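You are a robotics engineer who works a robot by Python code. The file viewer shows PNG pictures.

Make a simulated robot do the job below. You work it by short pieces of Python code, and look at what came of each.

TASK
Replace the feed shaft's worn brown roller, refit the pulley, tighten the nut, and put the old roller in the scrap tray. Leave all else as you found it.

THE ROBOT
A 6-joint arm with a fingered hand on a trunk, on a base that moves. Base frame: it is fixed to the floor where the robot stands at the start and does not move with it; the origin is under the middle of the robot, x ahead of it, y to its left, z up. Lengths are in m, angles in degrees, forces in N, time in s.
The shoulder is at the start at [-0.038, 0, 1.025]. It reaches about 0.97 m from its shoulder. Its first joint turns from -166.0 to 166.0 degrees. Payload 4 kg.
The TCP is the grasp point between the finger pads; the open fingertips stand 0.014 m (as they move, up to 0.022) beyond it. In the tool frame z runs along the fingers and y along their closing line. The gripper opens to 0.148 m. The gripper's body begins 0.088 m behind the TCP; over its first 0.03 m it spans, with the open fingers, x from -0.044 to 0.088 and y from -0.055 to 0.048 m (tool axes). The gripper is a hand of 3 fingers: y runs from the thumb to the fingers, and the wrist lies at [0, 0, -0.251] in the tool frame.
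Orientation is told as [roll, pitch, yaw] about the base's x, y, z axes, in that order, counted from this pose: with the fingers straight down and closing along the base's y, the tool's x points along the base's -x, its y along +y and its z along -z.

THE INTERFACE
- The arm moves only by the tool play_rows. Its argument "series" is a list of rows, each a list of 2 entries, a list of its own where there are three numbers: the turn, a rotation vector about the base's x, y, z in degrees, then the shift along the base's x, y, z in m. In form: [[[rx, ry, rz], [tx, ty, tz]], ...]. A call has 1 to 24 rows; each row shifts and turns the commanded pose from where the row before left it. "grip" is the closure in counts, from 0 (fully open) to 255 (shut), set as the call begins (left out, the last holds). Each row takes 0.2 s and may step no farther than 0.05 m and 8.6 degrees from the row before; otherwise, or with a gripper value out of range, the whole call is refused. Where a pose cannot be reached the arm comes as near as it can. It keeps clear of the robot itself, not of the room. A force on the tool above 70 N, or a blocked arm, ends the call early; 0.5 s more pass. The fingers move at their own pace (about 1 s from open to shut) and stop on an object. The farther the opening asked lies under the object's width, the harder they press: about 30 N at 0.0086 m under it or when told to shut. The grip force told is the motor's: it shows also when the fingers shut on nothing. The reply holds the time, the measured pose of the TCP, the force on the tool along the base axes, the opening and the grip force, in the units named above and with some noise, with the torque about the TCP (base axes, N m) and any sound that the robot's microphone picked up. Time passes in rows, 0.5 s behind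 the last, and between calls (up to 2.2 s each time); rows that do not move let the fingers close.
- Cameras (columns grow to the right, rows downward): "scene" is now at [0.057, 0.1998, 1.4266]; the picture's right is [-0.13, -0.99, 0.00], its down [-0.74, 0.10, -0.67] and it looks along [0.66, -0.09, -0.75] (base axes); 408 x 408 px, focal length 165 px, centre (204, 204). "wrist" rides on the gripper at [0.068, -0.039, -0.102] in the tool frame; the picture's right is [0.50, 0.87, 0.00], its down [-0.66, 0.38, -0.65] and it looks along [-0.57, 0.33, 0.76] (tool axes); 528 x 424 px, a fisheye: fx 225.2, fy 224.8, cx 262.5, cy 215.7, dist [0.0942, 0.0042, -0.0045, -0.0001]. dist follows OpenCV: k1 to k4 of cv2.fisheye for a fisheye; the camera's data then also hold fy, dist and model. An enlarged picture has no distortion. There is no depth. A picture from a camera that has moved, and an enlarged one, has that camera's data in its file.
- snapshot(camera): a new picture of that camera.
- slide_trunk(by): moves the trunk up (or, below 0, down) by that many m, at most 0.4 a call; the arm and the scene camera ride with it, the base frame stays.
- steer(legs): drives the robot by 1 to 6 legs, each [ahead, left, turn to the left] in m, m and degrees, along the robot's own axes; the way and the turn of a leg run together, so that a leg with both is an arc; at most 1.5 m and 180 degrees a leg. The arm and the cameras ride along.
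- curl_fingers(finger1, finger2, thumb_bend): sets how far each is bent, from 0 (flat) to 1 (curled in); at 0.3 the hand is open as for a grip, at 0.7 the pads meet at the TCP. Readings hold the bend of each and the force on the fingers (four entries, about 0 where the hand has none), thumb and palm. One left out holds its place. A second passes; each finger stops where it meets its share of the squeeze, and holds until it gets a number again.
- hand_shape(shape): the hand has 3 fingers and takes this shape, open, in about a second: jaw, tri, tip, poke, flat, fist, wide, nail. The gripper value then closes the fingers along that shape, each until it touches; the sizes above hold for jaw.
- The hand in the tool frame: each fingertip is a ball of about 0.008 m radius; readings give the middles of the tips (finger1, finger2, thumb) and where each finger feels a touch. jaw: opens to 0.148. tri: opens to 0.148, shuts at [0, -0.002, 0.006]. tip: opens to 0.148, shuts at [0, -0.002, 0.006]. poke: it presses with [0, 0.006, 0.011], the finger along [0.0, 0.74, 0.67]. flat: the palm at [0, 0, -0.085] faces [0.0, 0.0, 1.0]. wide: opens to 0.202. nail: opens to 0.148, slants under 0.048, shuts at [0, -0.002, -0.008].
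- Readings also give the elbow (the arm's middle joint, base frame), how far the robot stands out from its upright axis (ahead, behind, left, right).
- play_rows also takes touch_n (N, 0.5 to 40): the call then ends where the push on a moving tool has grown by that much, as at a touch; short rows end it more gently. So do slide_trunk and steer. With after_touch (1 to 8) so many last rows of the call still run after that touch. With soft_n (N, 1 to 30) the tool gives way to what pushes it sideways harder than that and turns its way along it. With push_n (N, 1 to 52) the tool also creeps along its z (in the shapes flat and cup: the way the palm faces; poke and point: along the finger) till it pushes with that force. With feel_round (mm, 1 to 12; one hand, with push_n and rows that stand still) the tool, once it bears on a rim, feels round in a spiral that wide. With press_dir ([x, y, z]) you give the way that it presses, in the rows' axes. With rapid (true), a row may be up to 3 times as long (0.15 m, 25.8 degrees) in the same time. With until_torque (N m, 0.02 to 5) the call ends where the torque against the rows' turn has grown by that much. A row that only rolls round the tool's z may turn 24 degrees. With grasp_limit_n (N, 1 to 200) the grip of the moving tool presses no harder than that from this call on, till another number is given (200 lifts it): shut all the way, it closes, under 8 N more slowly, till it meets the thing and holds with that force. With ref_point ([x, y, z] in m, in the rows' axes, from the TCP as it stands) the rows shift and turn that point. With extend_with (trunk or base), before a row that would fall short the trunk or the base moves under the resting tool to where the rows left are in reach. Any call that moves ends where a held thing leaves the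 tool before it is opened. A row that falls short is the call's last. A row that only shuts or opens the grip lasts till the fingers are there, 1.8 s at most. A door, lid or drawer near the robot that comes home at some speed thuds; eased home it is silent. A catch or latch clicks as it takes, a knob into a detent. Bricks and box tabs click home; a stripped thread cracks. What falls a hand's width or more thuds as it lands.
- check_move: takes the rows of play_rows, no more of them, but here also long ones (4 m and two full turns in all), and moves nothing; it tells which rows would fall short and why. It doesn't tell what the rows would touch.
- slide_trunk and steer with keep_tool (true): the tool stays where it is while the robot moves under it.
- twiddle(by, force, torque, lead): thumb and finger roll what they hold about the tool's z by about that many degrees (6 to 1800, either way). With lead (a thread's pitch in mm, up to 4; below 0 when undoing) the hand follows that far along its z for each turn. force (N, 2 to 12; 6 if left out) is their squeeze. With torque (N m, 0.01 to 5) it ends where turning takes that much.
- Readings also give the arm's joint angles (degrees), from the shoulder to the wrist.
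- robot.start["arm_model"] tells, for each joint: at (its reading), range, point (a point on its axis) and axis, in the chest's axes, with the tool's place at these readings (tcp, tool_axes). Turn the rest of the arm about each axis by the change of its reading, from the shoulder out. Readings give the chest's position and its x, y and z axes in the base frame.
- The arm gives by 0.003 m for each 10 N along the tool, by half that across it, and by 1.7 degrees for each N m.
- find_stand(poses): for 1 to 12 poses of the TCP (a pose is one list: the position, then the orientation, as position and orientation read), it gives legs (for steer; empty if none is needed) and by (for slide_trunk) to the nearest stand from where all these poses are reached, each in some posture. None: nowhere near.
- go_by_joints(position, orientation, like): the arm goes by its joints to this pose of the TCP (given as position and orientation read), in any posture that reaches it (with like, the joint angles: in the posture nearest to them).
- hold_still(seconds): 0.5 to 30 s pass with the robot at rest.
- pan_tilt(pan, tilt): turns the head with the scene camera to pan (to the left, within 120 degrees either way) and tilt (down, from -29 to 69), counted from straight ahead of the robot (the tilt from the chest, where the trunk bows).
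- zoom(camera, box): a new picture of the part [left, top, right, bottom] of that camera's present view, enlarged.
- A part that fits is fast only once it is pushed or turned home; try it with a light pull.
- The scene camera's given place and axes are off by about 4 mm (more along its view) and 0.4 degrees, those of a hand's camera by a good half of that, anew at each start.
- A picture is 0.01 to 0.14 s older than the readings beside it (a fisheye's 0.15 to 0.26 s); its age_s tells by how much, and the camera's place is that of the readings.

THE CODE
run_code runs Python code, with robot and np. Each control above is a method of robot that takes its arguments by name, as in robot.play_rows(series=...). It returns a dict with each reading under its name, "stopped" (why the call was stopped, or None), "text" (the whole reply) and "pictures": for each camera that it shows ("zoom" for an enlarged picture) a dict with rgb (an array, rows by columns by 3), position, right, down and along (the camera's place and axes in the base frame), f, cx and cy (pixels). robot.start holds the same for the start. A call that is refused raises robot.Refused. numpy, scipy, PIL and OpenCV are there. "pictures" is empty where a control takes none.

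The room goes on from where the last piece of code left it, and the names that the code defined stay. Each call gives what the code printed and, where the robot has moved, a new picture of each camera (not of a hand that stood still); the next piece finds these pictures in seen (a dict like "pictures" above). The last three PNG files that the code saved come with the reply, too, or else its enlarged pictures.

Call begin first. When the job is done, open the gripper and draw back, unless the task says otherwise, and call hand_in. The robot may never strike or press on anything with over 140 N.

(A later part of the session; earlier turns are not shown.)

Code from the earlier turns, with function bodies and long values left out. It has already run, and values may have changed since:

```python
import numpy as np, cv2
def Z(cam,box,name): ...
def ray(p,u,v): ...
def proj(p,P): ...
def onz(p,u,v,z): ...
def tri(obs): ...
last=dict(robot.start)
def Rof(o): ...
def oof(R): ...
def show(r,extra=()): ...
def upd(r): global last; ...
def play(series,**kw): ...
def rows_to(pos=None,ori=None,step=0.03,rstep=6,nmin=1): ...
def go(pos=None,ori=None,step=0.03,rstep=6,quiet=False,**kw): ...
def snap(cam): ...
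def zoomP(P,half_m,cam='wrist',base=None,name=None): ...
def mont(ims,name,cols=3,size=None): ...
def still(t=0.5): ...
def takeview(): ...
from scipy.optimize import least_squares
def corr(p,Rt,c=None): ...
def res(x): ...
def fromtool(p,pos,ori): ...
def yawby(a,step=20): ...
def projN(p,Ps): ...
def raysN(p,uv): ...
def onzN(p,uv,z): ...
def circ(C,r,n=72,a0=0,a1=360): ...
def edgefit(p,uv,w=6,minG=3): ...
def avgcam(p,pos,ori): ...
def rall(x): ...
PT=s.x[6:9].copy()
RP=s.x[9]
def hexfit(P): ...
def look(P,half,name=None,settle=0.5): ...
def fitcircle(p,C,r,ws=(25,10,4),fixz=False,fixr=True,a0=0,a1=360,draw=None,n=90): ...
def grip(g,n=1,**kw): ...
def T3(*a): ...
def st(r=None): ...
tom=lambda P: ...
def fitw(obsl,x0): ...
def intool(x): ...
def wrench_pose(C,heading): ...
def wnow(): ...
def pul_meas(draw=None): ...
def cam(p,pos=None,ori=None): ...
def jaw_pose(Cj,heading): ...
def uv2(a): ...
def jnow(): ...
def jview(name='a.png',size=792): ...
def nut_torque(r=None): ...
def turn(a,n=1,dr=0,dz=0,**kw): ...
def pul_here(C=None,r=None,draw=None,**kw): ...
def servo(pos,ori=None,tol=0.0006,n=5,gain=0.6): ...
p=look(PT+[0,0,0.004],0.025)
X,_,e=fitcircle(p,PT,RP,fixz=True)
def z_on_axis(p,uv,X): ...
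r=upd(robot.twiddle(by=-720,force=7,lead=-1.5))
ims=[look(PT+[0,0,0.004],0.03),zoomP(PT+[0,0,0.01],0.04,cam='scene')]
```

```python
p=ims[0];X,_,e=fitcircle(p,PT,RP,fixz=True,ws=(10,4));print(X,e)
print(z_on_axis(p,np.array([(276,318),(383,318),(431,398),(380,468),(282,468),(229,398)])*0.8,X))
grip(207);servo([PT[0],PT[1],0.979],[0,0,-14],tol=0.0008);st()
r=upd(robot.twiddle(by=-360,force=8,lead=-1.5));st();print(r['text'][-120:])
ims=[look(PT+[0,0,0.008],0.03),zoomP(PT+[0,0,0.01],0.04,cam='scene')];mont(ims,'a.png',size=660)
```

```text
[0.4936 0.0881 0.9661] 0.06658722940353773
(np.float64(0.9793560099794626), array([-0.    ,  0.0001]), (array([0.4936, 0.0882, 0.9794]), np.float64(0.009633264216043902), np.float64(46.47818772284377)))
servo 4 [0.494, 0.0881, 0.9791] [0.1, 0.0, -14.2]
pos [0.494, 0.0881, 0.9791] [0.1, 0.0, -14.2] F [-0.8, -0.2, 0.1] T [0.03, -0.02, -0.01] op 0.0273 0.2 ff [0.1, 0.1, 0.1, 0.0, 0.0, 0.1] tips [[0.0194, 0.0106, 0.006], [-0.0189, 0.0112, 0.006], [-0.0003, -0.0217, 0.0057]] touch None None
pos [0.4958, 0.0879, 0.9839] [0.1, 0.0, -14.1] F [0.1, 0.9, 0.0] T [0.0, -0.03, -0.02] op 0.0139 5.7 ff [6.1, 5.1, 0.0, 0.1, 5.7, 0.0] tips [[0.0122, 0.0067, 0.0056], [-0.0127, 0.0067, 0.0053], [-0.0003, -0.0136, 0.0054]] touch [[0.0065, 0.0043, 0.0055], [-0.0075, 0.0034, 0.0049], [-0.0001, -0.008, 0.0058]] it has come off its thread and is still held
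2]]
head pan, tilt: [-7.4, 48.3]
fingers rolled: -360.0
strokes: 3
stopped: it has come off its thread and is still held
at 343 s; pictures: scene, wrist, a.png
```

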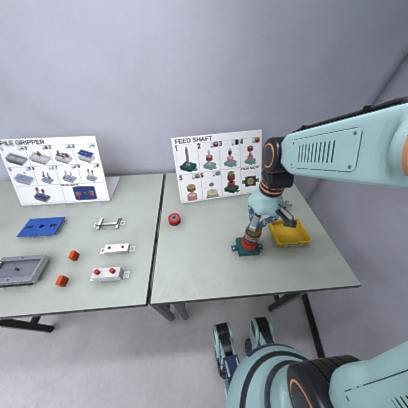

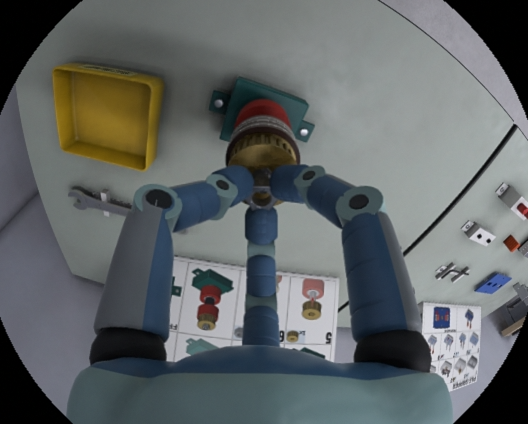

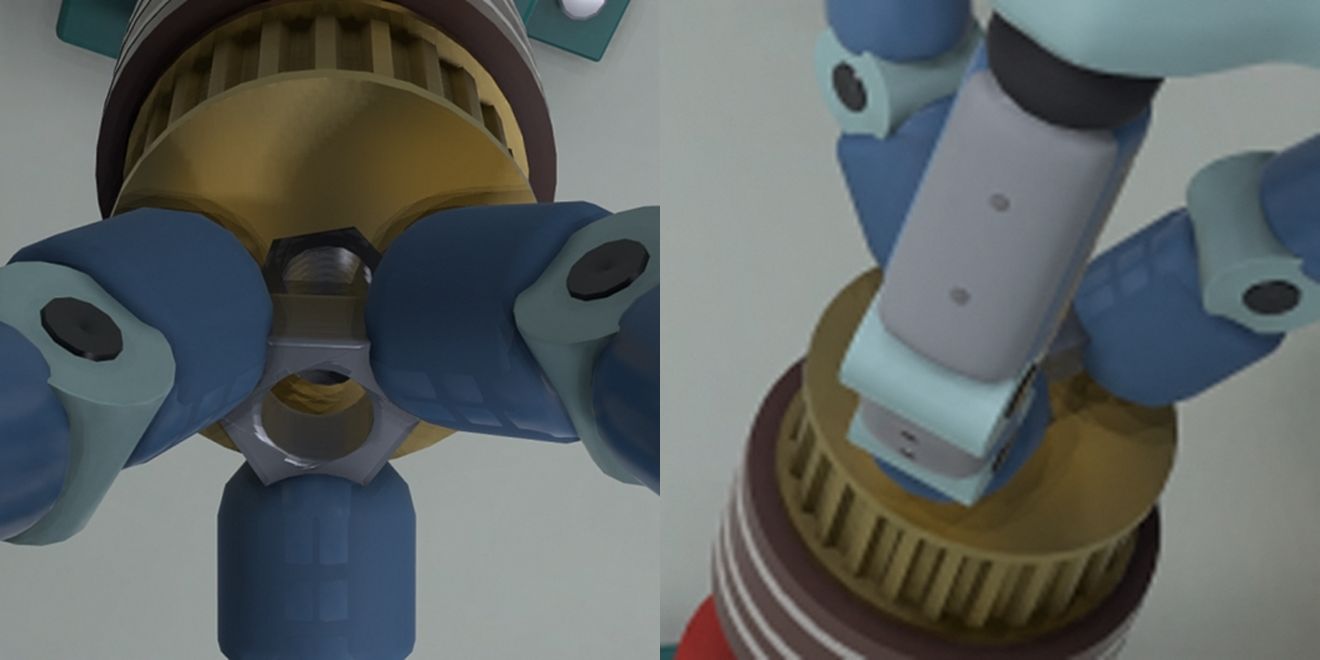

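```python
play([[[0,0,0],[0,0,0.004]]]*8);st()
go([PT[0]+0.01,PT[1]+0.01,1.03],None,step=0.01,quiet=True)
p=look(PT,0.028);pn=look(np.array(last['position'])-[0,0,0.003],0.02,settle=0);pul0=p
mont([p,pn],'a.png',size=792);st()
```

```text
pos [0.4937, 0.0889, 1.0192] [0.2, 0.0, -14.1] F [0.3, 0.1, -0.2] T [0.0, -0.01, 0.0] op 0.0134 21.1 ff [19.0, 18.1, 0.1, 0.0, 18.9, 0.1] tips [[0.0094, 0.007, 0.0052], [-0.012, 0.0075, 0.0062], [0.0001, -0.0132, 0.0053]] touch [[0.0065, 0.0043, 0.0053], [-0.0065, 0.0045, 0.0048], [0.0001, -0.0081, 0.0053]] None
pos [0.5043, 0.0981, 1.0304] [0.1, 0.0, -14.1] F [0.05, -0.04, 0.07] T [-0.01, 0.0, -0.04] op 0.0134 21.0 ff [19.6, 18.5, 0.1, 0.1, 18.9, 0.0] tips [[0.0094, 0.007, 0.0052], [-0.012, 0.0075, 0.0062], [0.0001, -0.0132, 0.0053]] touch [[0.0068, 0.0037, 0.0051], [-0.0074, 0.0051, 0.0049], [-0.0002, -0.0077, 0.0053]] None
at 347 s; pictures: scene, wrist, a.png
```

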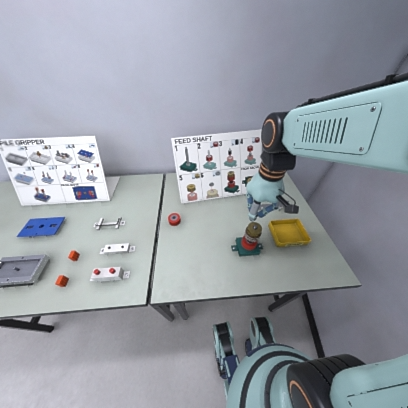

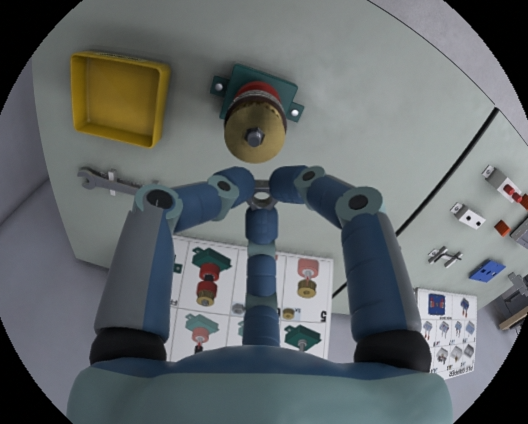

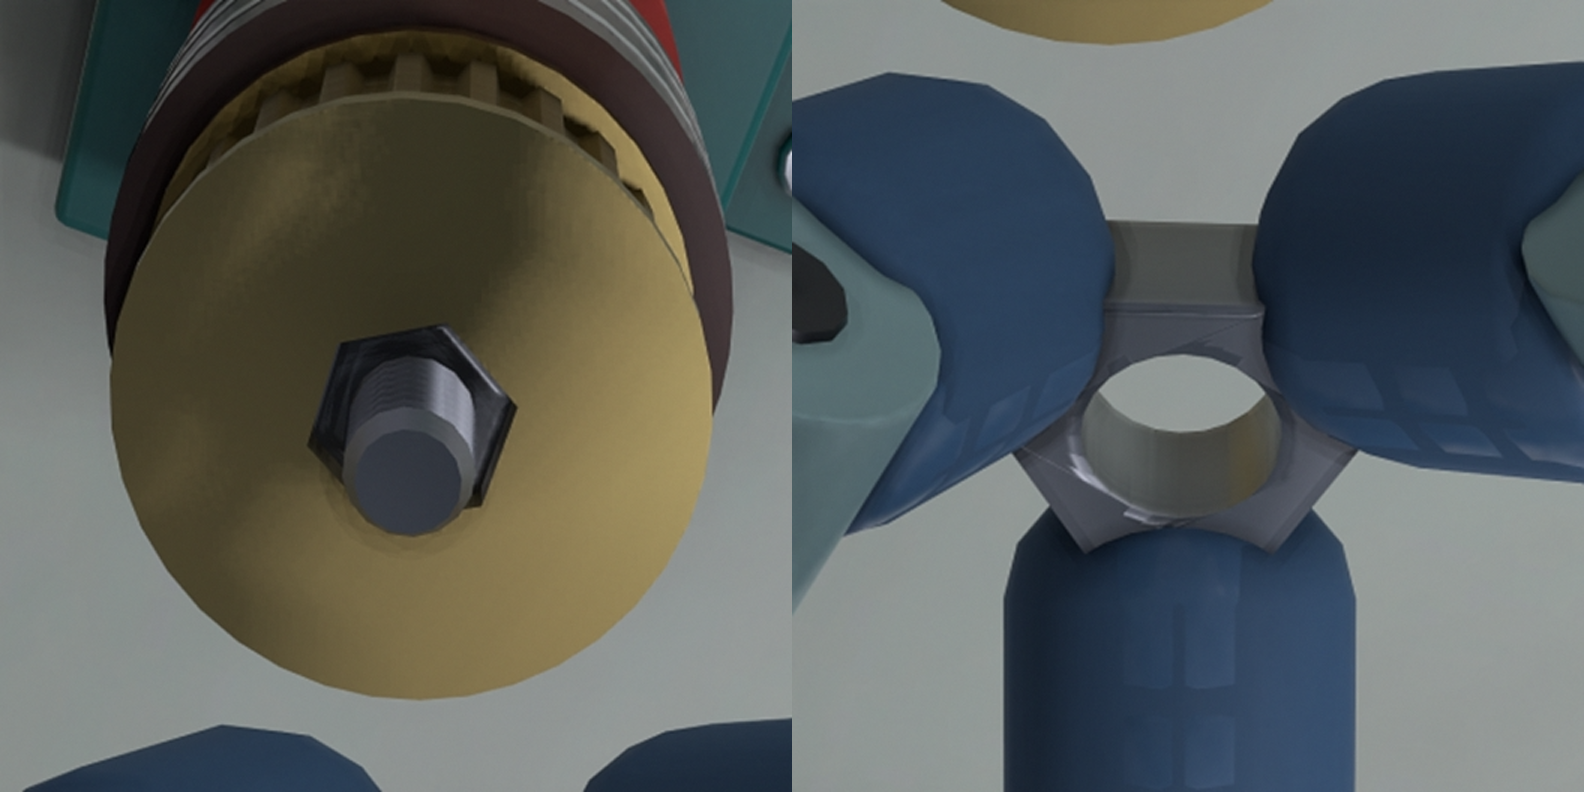

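```python
X,_,e=fitcircle(p,PT,RP,fixz=True)
V=onzN(p,np.array([(341,343),(445,324),(518,406),(482,506),(307,446)])*2/3,PT[2]);d=V-X
print(X,np.linalg.norm(d,axis=1),np.degrees(np.arctan2(d[:,1],d[:,0]))%60)
NUTP=np.array([0.58,0.22])
go([NUTP[0],NUTP[1],1.02],[0,0,-14],step=0.02,quiet=True)
go([NUTP[0],NUTP[1],0.85],[0,0,-14],step=0.02)
r=play([[[0,0,0],[0,0,-0.001]]]*24,touch_n=2);st()
```

```text
[0.4941 0.0893 0.9661] [0.0084 0.0083 0.0084 0.0084 0.0084] [55.3059 57.4599 57.573  56.7804 56.1743]
{'clock': 350.8, 'position': [0.5816, 0.2222, 0.8486], 'orientation': [0.1, 0.1, -14.1], 'wrist_force': [-0.7, 0.4, -0.6], 'torque': [0.01, 0.01, 0.0], 'opening': 0.0134, 'grip_force': 21.2, 'stopped': None}
pos [0.5807, 0.2206, 0.8334] [0.1, 0.0, -14.1] F [0.1, -0.3, 0.6] T [-0.03, -0.01, 0.0] op 0.0135 24.0 ff [22.7, 21.9, 0.1, 0.0, 21.7, 0.1] tips [[0.0094, 0.007, 0.0052], [-0.012, 0.0075, 0.0062], [0.0001, -0.0132, 0.0053]] touch [[0.0076, 0.0051, 0.0053], [-0.007, 0.0052, 0.0045], [-0.0008, -0.0079, 0.0053]] stopped in row 17: the force on the tool changed by as much as was asked; the commanded pose now lies on the row's line, as far along as the tool got
at 355 s; pictures: scene, wrist
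```

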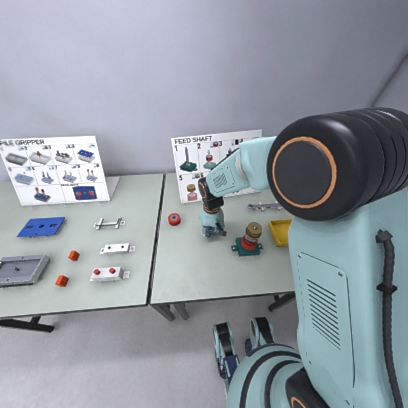

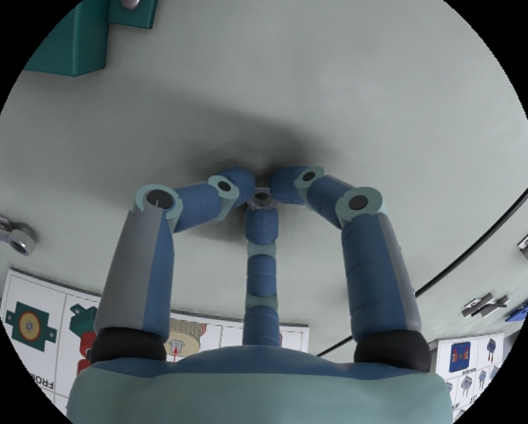

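```python
ZT=0.833;HEX=56.7
play([[[0,0,0],[0,0,0.0005]]])
for g in (228,205): grip(g)
st()
play([[[0,0,0],[0,0,0.006]]]*6)
p=look([0.581,0.221,0.828],0.025,'a.png');st()
```

```text
pos [0.5817, 0.2212, 0.8356] [0.1, 0.0, -14.1] F [0.07, 0.08, -0.02] T [0.01, 0.0, -0.01] op 0.0291 0.2 ff [0.0, 0.1, 0.0, 0.0, 0.0, 0.0] tips [[0.0196, 0.011, 0.006], [-0.0199, 0.0108, 0.0059], [-0.0001, -0.0222, 0.0067]] touch None None
pos [0.5808, 0.2219, 0.8723] [0.1, 0.0, -14.1] F [-0.09, -0.3, 0.11] T [-0.03, 0.01, 0.04] op 0.0291 0.0 ff [0.1, 0.1, 0.0, 0.0, 0.1, 0.0] tips [[0.0196, 0.011, 0.006], [-0.0199, 0.0108, 0.0059], [-0.0001, -0.0222, 0.0067]] touch None None
at 359 s; pictures: scene, wrist, a.png
```

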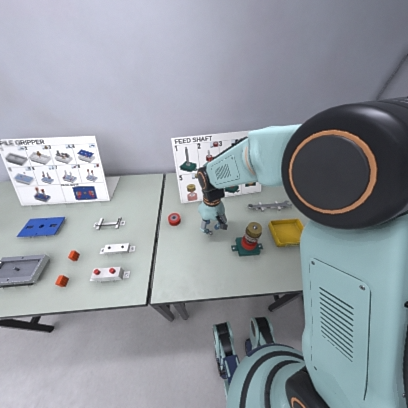

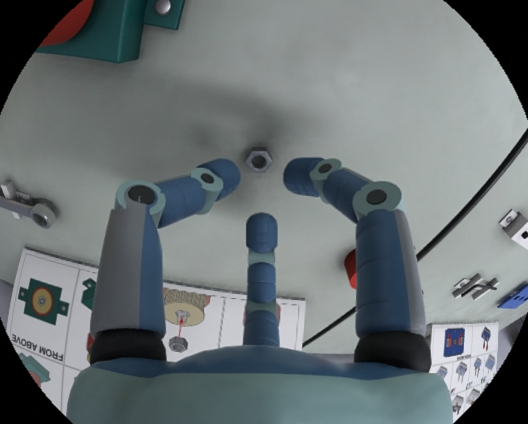

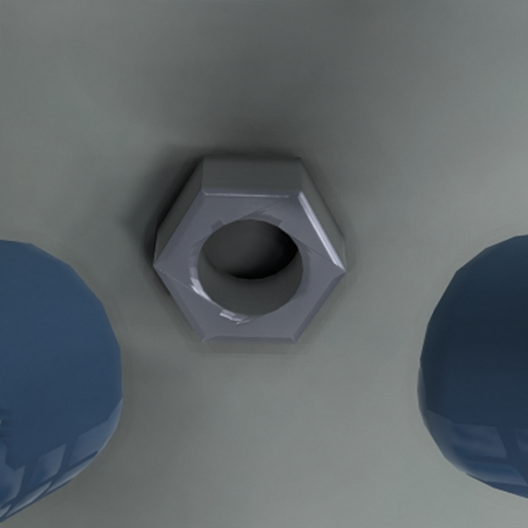

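```python
nutp=p;N=onzN(p,[(203,191),(300,194),(346,269),(296,342),(203,340),(153,265)],0.830);print(hexfit(N))
go([0.60,0.28,0.96],[0,0,-14],quiet=True)
upd(robot.hand_shape(shape='tri'));grip(100)
go([0.662,0.371,0.93],[0,0,-14])
NR=np.array([0.6633,0.371,0.850]);ims=[]
pr=look(NR,0.04)
print(fitcircle(pr,NR,0.0285,fixz=True,fixr=False,draw=ims))
go([0.662,0.371,0.93],[0,0,-104],rstep=8)
pr2=look(NR,0.04)
print(fitcircle(pr2,NR,0.0285,fixz=True,fixr=False,draw=ims))
ims.append(zoomP([PT[0],PT[1],0.915],0.07,cam='scene'));sside=ims[-1]
mont(ims,'a.png',size=660)
```

```text
(array([0.58  , 0.2194, 0.83  ]), np.float64(0.009607527480673185), np.float64(44.78125348378384))
{'clock': 364.1, 'position': [0.6624, 0.3731, 0.9301], 'orientation': [-0.1, -0.1, -14.0], 'wrist_force': [-0.3, 0.4, -0.9], 'torque': [0.03, -0.04, -0.02], 'opening': 0.0898, 'grip_force': 0.1, 'stopped': None}
(array([0.6631, 0.3709, 0.85  ]), np.float64(0.026977778904592607), np.float64(0.026729528070101177))
{'clock': 367.4, 'position': [0.6645, 0.3696, 0.9308], 'orientation': [-0.1, -0.1, -104.4], 'wrist_force': [-0.9, 0.4, -0.3], 'torque': [0.01, 0.03, 0.0], 'opening': 0.0898, 'grip_force': 0.1, 'stopped': None}
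(array([0.6639, 0.3697, 0.85  ]), np.float64(0.0269064231463162), np.float64(0.019701147602683988))
at 368 s; pictures: scene, wrist, a.png
```

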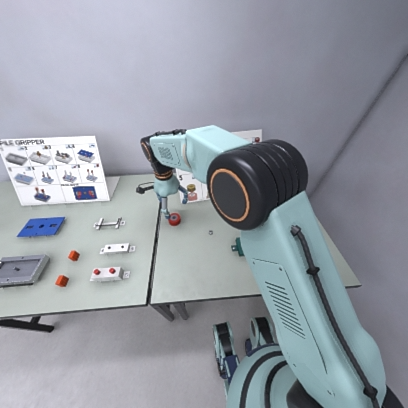

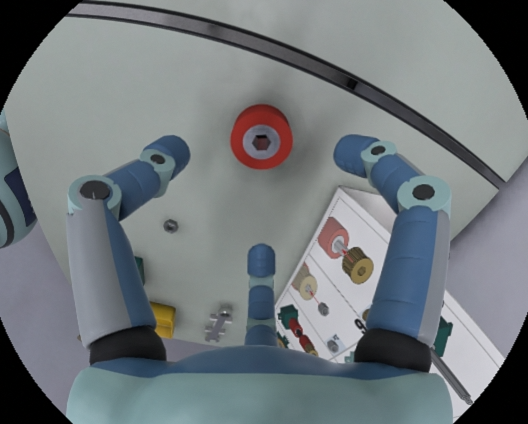

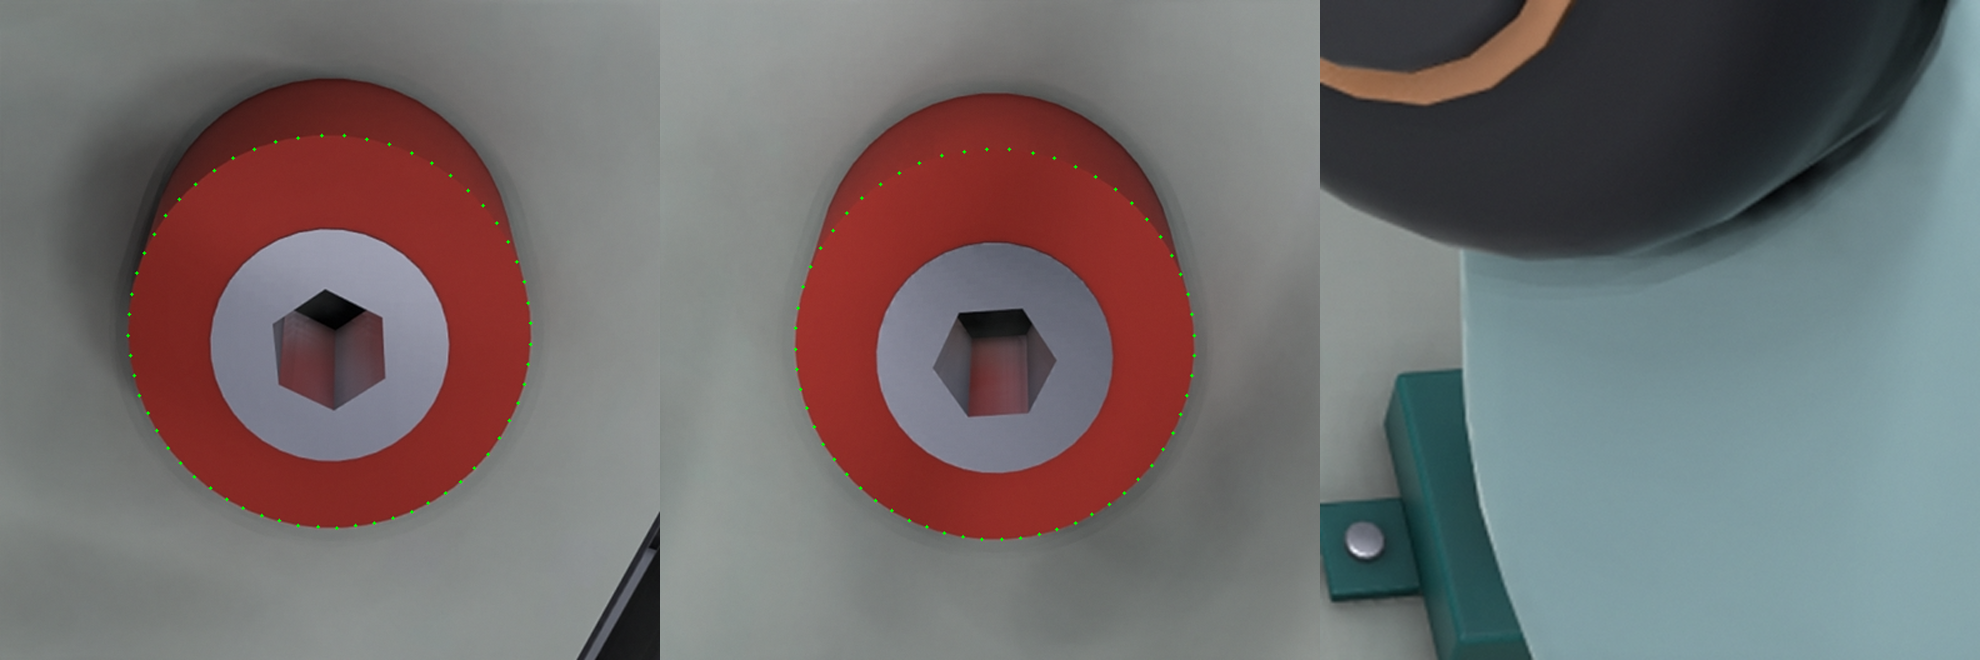

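```python
print(hexfit(onzN(pr,np.array([(325,289),(383,317),(385,378),(334,410),(279,385),(273,324)])*0.8,0.85)))
print(hexfit(onzN(pr2,(np.array([(959,313),(1023,308),(1056,360),(1029,413),(968,417),(933,367)])-[660,0])*0.8,0.85)))
# height of the new roller from its lower near edge
for q,uv in((pr,(329,78)),(pr2,(995-660,93))):
    C,rr,_=fitcircle(q,NR,0.027,fixz=True,fixr=False)
    zs=np.linspace(0.81,0.84,61);d=[np.linalg.norm(onz(q,uv[0]*0.8,uv[1]*0.8,z)[:2]-C[:2])-rr for z in zs];print('bottom',zs[np.argmin(np.abs(d))])
go([0.55,0.24,1.0],[0,0,-120],quiet=True)
go([0.4935,0.19,0.93],[0,0,-120])
side=look([PT[0],PT[1],0.92],0.075);im=side['rgb'].copy()
for z in np.arange(0.85,0.98,0.01):
    u=projN(side,[[PT[0],PT[1]+0.027,z]])[0];cv2.line(im,(int(u[0])-5,int(u[1])),(int(u[0])+5,int(u[1])),(0,255,0));cv2.putText(im,'%.2f'%z,(int(u[0])+8,int(u[1])+3),0,0.3,(0,255,0))
mont([im],'a.png',size=1056)
```

```text
(array([0.6633, 0.371 , 0.85  ]), np.float64(0.00843064203684688), np.float64(19.912813145781243))
(array([0.6639, 0.3696, 0.85  ]), np.float64(0.008410125946692963), np.float64(19.8155546531438))
bottom 0.8230000000000001
bottom 0.8235
{'clock': 370.9, 'position': [0.4919, 0.1908, 0.9297], 'orientation': [0.0, -0.1, -120.0], 'wrist_force': [0.9, -0.3, 0.1], 'torque': [-0.03, 0.01, -0.01], 'opening': 0.0898, 'grip_force': 0.1, 'stopped': None}
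at 371 s; pictures: scene, wrist, a.png
```

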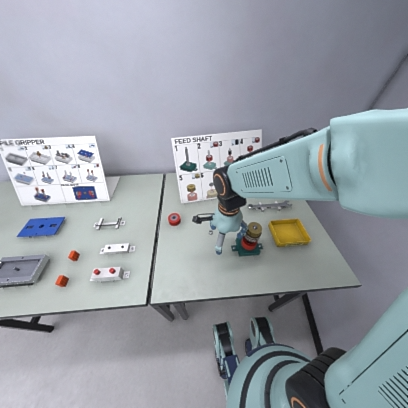

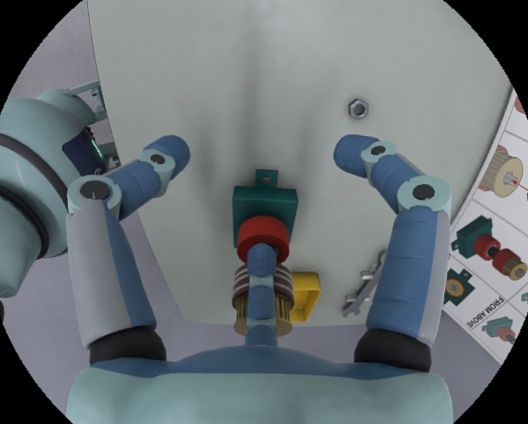

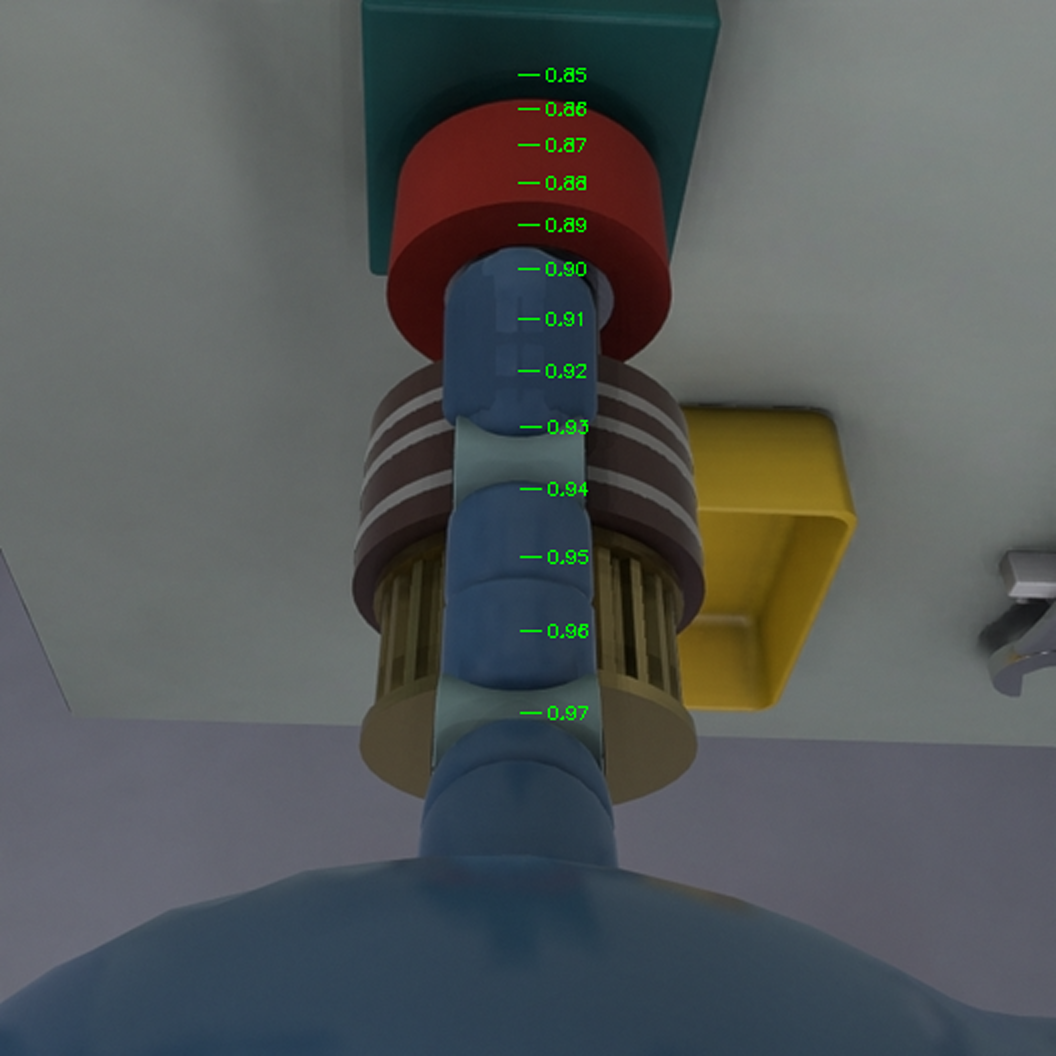

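```python
go([0.4935,0.19,1.02],None,quiet=True)
go([PT[0],PT[1],1.02],[0,0,-14],rstep=8,grip=135,quiet=True)
go([PT[0],PT[1],0.965],[0,0,-14],step=0.01,quiet=True)
servo([PT[0],PT[1],0.958],[0,0,-14])
ims=[];X,p=pul_here(draw=ims,fixz=True);print(X-last['position'])
r=grip(255,n=4,grasp_limit_n=14);st()
X,p=pul_here(draw=ims,fixz=True);print(X-last['position']);st()
mont(ims,'a.png',size=660)
```

```text
servo 4 [0.4947, 0.0894, 0.9585] [-0.2, -0.1, -14.0]
[-0.0016  0.0001  0.0076]
pos [0.4943, 0.0896, 0.9583] [-0.2, -0.1, -14.0] F [-0.3, 0.33, -0.07] T [0.04, -0.02, 0.0] op 0.0408 14.7 ff [12.9, 11.3, 0.1, 0.1, 12.1, 0.0] tips [[0.025, 0.0142, 0.0056], [-0.0245, 0.0137, 0.0057], [0.0002, -0.0281, 0.0058]] touch [[0.0197, 0.0117, 0.0059], [-0.0205, 0.0102, 0.0056], [0.0001, -0.0231, 0.0054]] None
[-0.0008 -0.      0.0078]
pos [0.4943, 0.0896, 0.9583] [-0.2, -0.1, -14.0] F [-0.71, 0.13, -0.31] T [-0.02, 0.03, 0.02] op 0.0408 14.4 ff [13.0, 11.3, 0.0, 0.0, 12.0, 0.1] tips [[0.025, 0.0142, 0.0056], [-0.0245, 0.0137, 0.0057], [0.0002, -0.0281, 0.0058]] touch [[0.0195, 0.0121, 0.0061], [-0.0193, 0.0109, 0.0061], [-0.0006, -0.0232, 0.0063]] None
at 384 s; pictures: scene, wrist, a.png
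```

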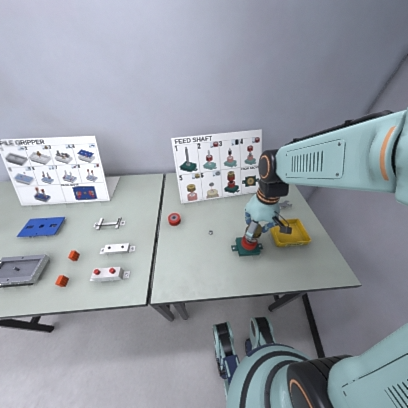

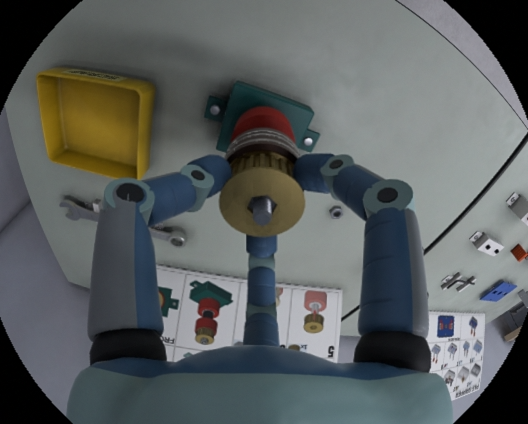

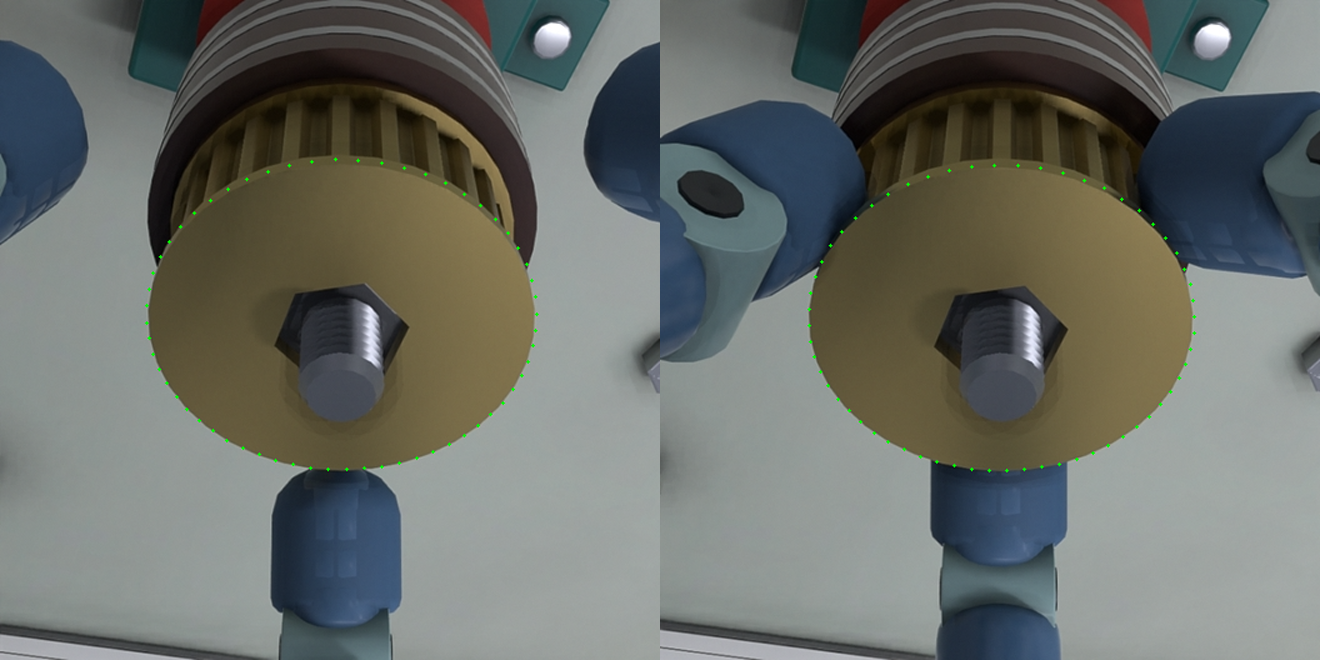

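```python
PGRIP=np.array(last['position'])
r=play([[[0,0,0],[0,0,0.0025]]]*20,touch_n=8);st()
still();st()
mont([look(np.array(last['position']),0.05,settle=0),zoomP([PT[0],PT[1],0.96],0.07,cam='scene')],'a.png',size=660)
```

```text
pos [0.4951, 0.087, 1.0092] [-0.2, -0.1, -14.0] F [-0.7, -0.1, -0.7] T [0.01, 0.01, 0.01] op 0.0408 14.3 ff [13.4, 12.5, 0.1, 0.0, 13.6, 0.0] tips [[0.025, 0.0142, 0.0056], [-0.0245, 0.0137, 0.0057], [0.0002, -0.0281, 0.0058]] touch [[0.0197, 0.0118, 0.0058], [-0.0192, 0.0106, 0.005], [-0.0003, -0.0229, 0.0057]] None
pos [0.4951, 0.0869, 1.0092] [-0.2, -0.1, -14.0] F [0.11, -0.17, -0.86] T [-0.02, 0.03, 0.01] op 0.0408 13.6 ff [13.5, 12.5, 0.0, 0.0, 13.7, 0.1] tips [[0.025, 0.0142, 0.0056], [-0.0245, 0.0137, 0.0057], [0.0002, -0.0281, 0.0058]] touch [[0.0199, 0.0122, 0.0058], [-0.0191, 0.0112, 0.006], [-0.0004, -0.0228, 0.0064]] None
at 389 s; pictures: scene, wrist, a.png
```

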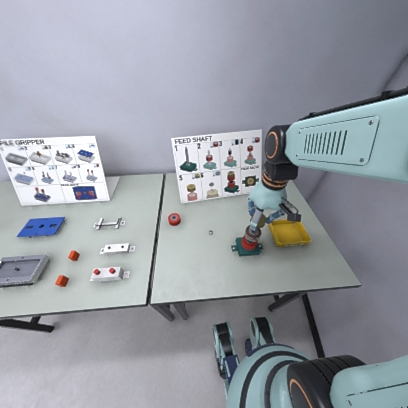

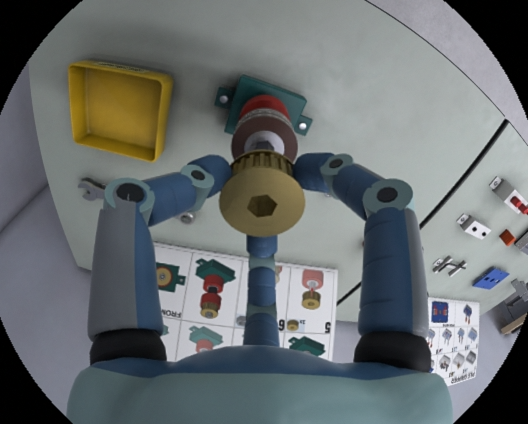

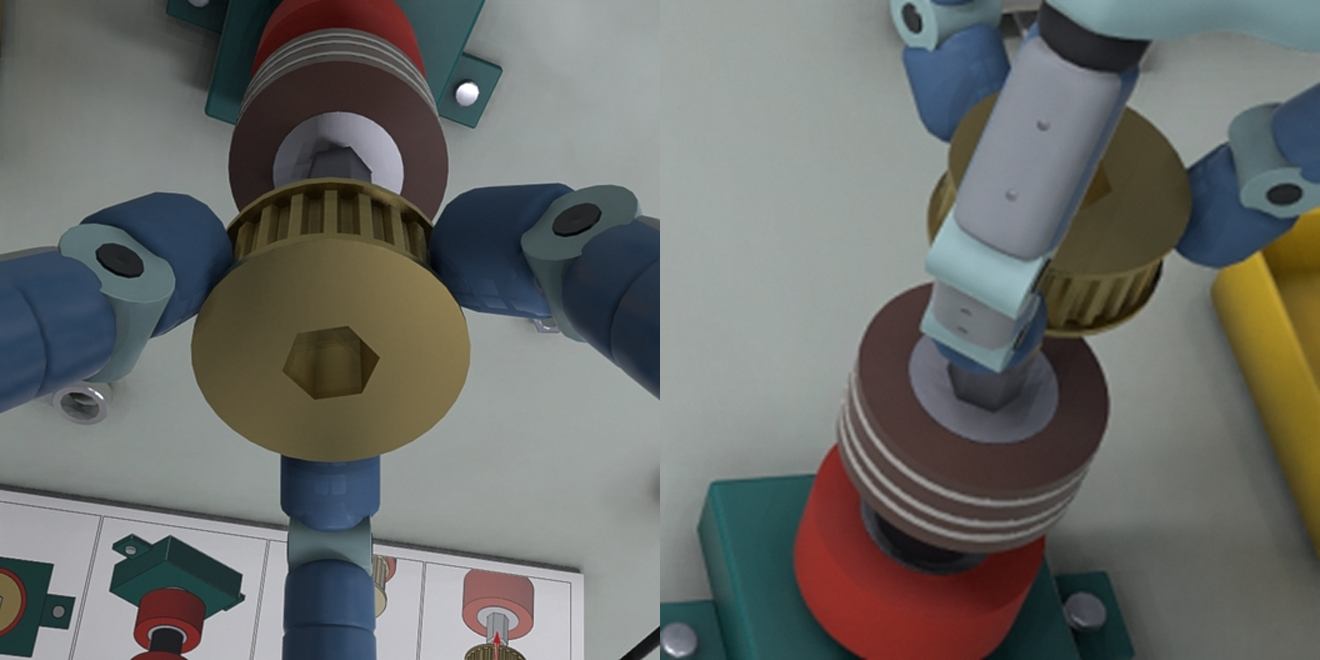

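```python
PULP=np.array([0.49,0.25])
go([PT[0],PT[1],1.025],None,quiet=True)
go([PULP[0],PULP[1],1.025],[0,0,-14],step=0.02,quiet=True)
go([PULP[0],PULP[1],0.852],[0,0,-14],step=0.02)
r=play([[[0,0,0],[0,0,-0.001]]]*20,touch_n=2.5);st()
PULDOWN=np.array(last['position'])
for g in (165,135): grip(g)
st()
play([[[0,0,0],[0,0,0.01]]]*6,touch_n=4)
go([PULP[0],PULP[1],1.02],None,quiet=True)
go([PT[0],PT[1],1.02],[0,0,-14],grip=115,quiet=True)
p=look([PT[0],PT[1],0.955],0.04,'a.png')
```

```text
{'clock': 394.3, 'position': [0.4903, 0.2504, 0.8527], 'orientation': [0.1, -0.1, -14.2], 'wrist_force': [0.2, 0.5, -0.3], 'torque': [0.02, -0.02, 0.0], 'opening': 0.0414, 'grip_force': 13.8, 'stopped': None}
pos [0.4891, 0.2493, 0.8361] [0.1, -0.1, -14.2] F [-0.1, 0.2, 0.6] T [0.0, -0.01, 0.0] op 0.0414 14.2 ff [13.2, 11.9, 0.1, 0.0, 14.0, 0.0] tips [[0.025, 0.0142, 0.0056], [-0.0245, 0.0137, 0.0057], [0.0003, -0.0279, 0.0046]] touch [[0.0207, 0.0111, 0.0059], [-0.0189, 0.0111, 0.0061], [0.0, -0.0232, 0.0049]] stopped in row 18: the force on the tool changed by as much as was asked; the commanded pose now lies on the row's line, as far along as the tool got
pos [0.4891, 0.2493, 0.8359] [0.1, -0.1, -14.2] F [-0.09, 0.16, -0.05] T [0.0, 0.02, 0.0] op 0.0697 0.1 ff [0.0, 0.0, 0.0, 0.0, 0.0, 0.0] tips [[0.0374, 0.0219, 0.0061], [-0.0368, 0.0215, 0.0064], [-0.0003, -0.0435, 0.0061]] touch None None
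at 407 s; pictures: scene, wrist, a.png
```

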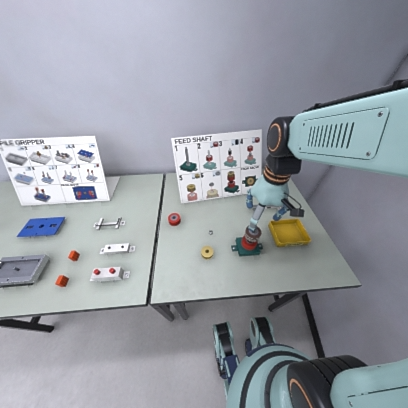

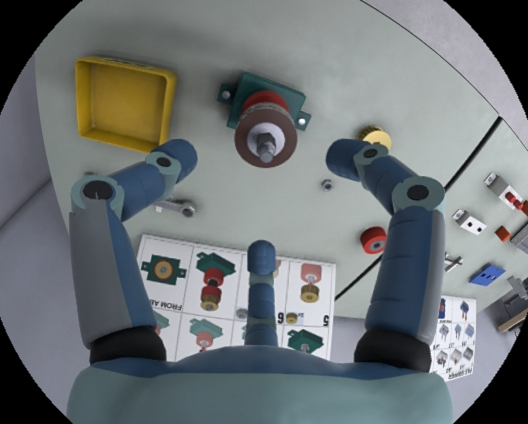

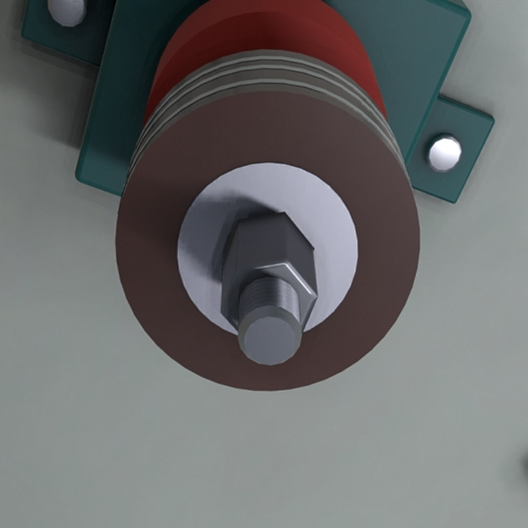

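```python
C,rr,e=fitcircle(p,[PT[0],PT[1],0.942],0.027,fixz=True,fixr=False,ws=(10,4));print(C,rr,e)
go([PT[0],PT[1],0.94],[0,0,-14],step=0.01,quiet=True)
servo([PT[0],PT[1],0.932],[0,0,-14])
r=grip(255,n=4,grasp_limit_n=14);st()
RGRIP=np.array(last['position'])
r=play([[[0,0,0],[0,0,0.0035]]]*24,touch_n=8);st()
still();st()
mont([look(np.array(last['position']),0.05,settle=0),zoomP([PT[0],PT[1],0.96],0.08,cam='scene')],'a.png',size=660)
```

```text
[0.493  0.0889 0.942 ] 0.027553338454936713 0.12867984359772427
servo 3 [0.4937, 0.0881, 0.932] [0.0, -0.2, -14.0]
pos [0.4934, 0.0878, 0.9316] [0.0, -0.2, -14.0] F [-0.16, -0.26, 0.12] T [-0.02, 0.04, -0.01] op 0.0492 14.0 ff [12.5, 11.9, 0.0, 0.0, 13.3, 0.0] tips [[0.0271, 0.0151, 0.0052], [-0.0277, 0.0159, 0.0053], [0.0002, -0.0323, 0.006]] touch [[0.0231, 0.0142, 0.0061], [-0.0227, 0.0133, 0.0063], [-0.0002, -0.0264, 0.0053]] None
pos [0.4944, 0.0891, 1.0156] [0.0, -0.2, -14.0] F [-0.2, 0.7, -1.5] T [0.0, 0.0, 0.02] op 0.0486 14.1 ff [13.8, 12.7, 0.1, 0.1, 12.3, 0.0] tips [[0.0271, 0.0151, 0.0052], [-0.0278, 0.0155, 0.0062], [0.0002, -0.0323, 0.006]] touch [[0.0227, 0.0139, 0.0058], [-0.0228, 0.014, 0.0048], [0.0, -0.027, 0.0061]] None
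pos [0.4945, 0.0891, 1.0152] [0.0, -0.2, -14.0] F [0.03, 0.06, -0.75] T [-0.01, 0.01, 0.02] op 0.0486 13.8 ff [13.7, 12.7, 0.0, 0.0, 12.3, 0.0] tips [[0.0271, 0.0151, 0.0052], [-0.0278, 0.0155, 0.0062], [0.0002, -0.0323, 0.006]] touch [[0.0229, 0.0136, 0.0065], [-0.0231, 0.0147, 0.0051], [0.0002, -0.027, 0.0053]] None
at 418 s; pictures: scene, wrist, a.png
```

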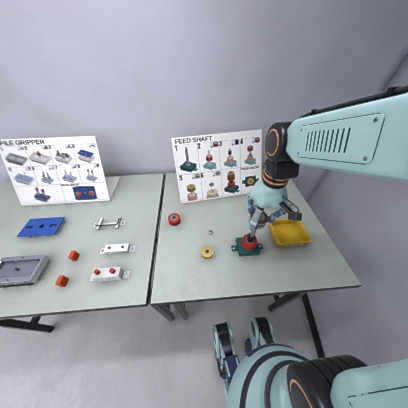

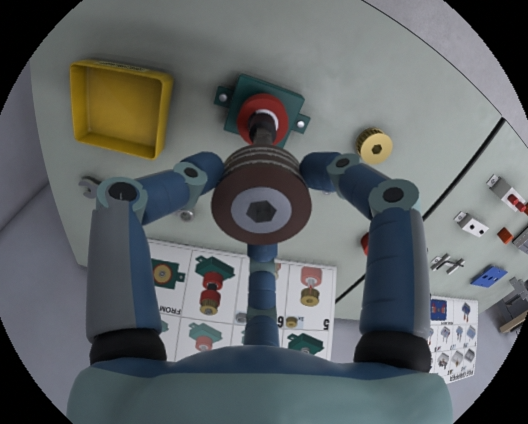

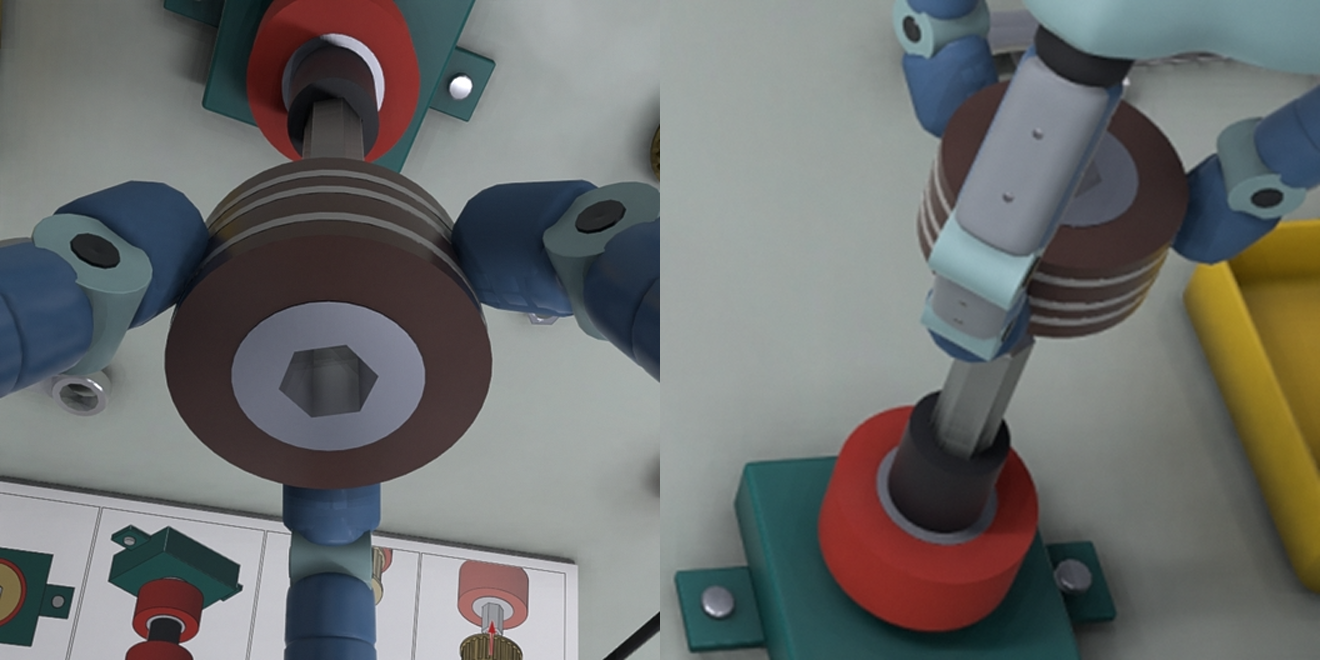

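```python
f1=cam(snap('wrist'));t1=cam(robot.zoom(camera='wrist',box=[60,45,185,170])['pictures']['zoom'])
go([PT[0],PT[1],1.03],None,quiet=True)
go([0.52,-0.09,1.03],[0,0,-14],step=0.02,quiet=True)
go([0.56,-0.07,0.99],[0,0,-14],step=0.02,quiet=True)
t2=look([0.525,-0.09,0.84],0.085)
mont([t1,t2],'a.png',size=792)
```

```text
at 423 s; pictures: scene, wrist, a.png
```

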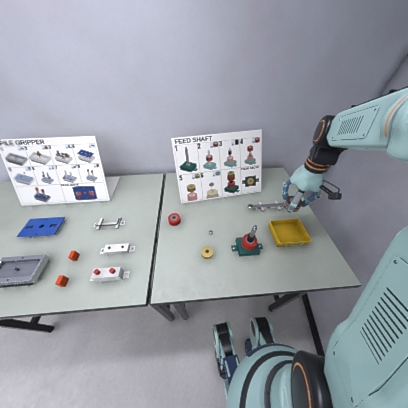

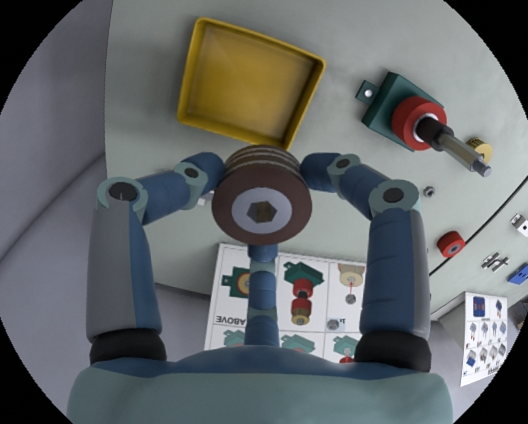

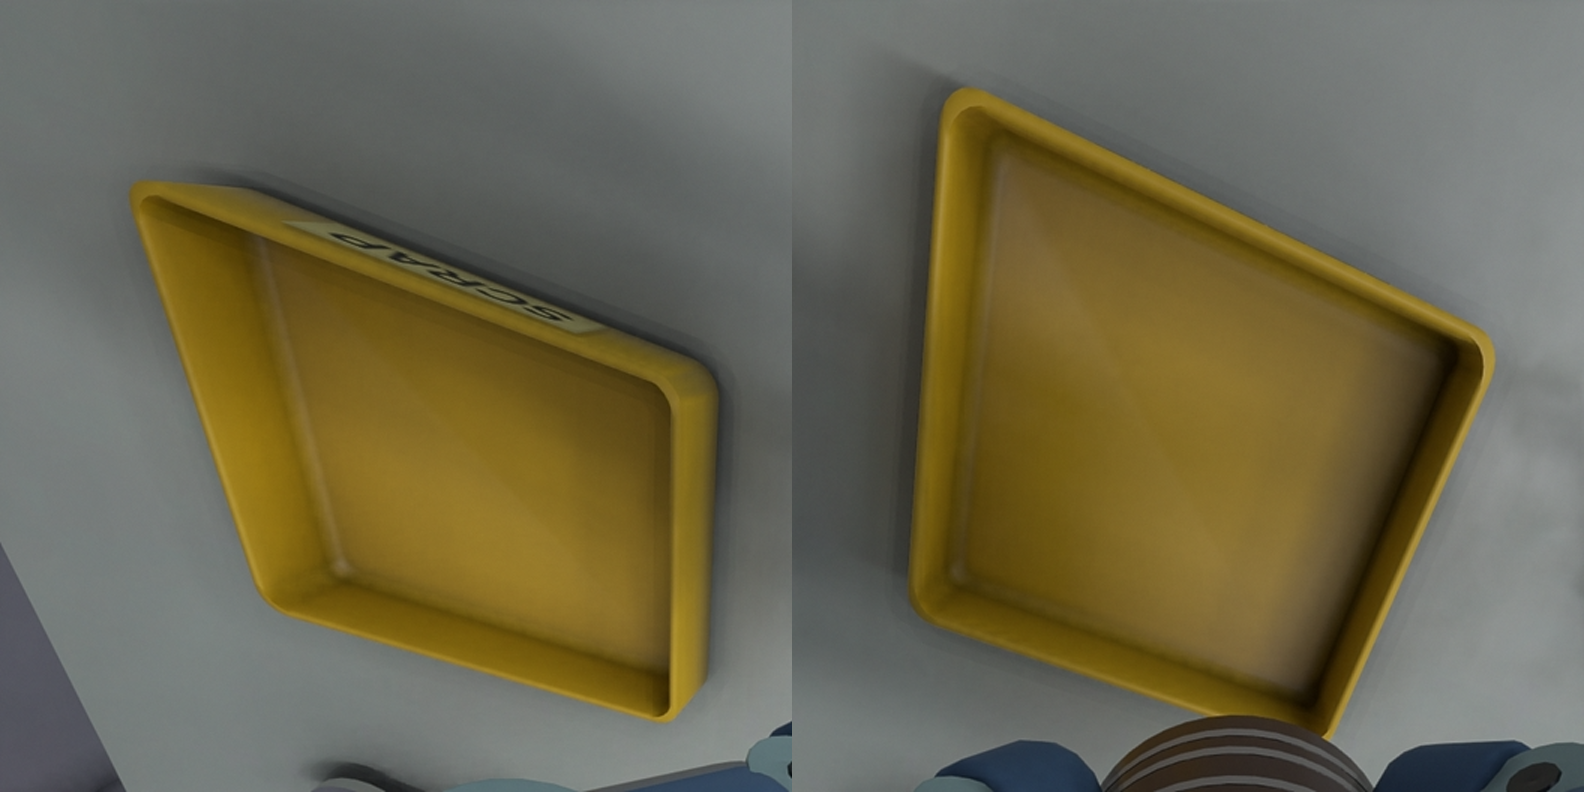

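```python
k=2/3
A=[(143,198),(668,392),(666,714),(272,603)];B=[(965,108),(1478,350),(1324,733),(922,612)]
for u,v in zip(A,B): print(tri([(t1,u[0]*k,u[1]*k),(t2,(v[0]-792)*k,v[1]*k)]))
print(tri([(t1,343*k,570*k),(t2,(958-792)*k,578*k)]))
```

```text
(array([ 0.4738, -0.1514,  0.8586]), [0.0004, 0.0004])
(array([ 0.4797, -0.0329,  0.8532]), [0.0011, 0.0011])
(array([ 0.5781, -0.0357,  0.8583]), [0.0015, 0.0015])
(array([ 0.5755, -0.157 ,  0.8575]), [0.0002, 0.0002])
(array([ 0.5737, -0.1552,  0.8269]), [0.0001, 0.0001])
at 423 s; pictures: none, as the robot has not moved
```

```python
go([0.538,-0.095,0.95],[0,0,-92.5],rstep=8,quiet=True)
go([0.538,-0.095,0.885],[0,0,-92.5],step=0.015,quiet=True);servo([0.538,-0.095,0.885],tol=0.001,n=3)
r=play([[[0,0,0],[0,0,-0.002]]]*24,touch_n=2.5);st()
mont([snap('wrist'),zoomP([0.53,-0.095,0.85],0.1,cam='scene')],'a.png',size=660)
```

```text
servo 2 [0.5379, -0.0947, 0.8855] [0.3, 0.2, -92.3]
pos [0.5389, -0.0956, 0.8432] [0.4, 0.2, -92.4] F [-0.4, -0.2, 0.0] T [-0.05, 0.01, -0.03] op 0.0489 14.2 ff [13.4, 13.5, 0.0, 0.1, 11.9, 0.0] tips [[0.0273, 0.018, 0.0056], [-0.0285, 0.0164, 0.006], [-0.0001, -0.0309, 0.005]] touch [[0.0226, 0.0151, 0.0066], [-0.024, 0.0152, 0.0069], [0.0005, -0.0254, 0.0054]] stopped in row 23: the force on the tool changed by as much as was asked; the commanded pose now lies on the row's line, as far along as the tool got
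at 433 s; pictures: scene, wrist, a.png
```

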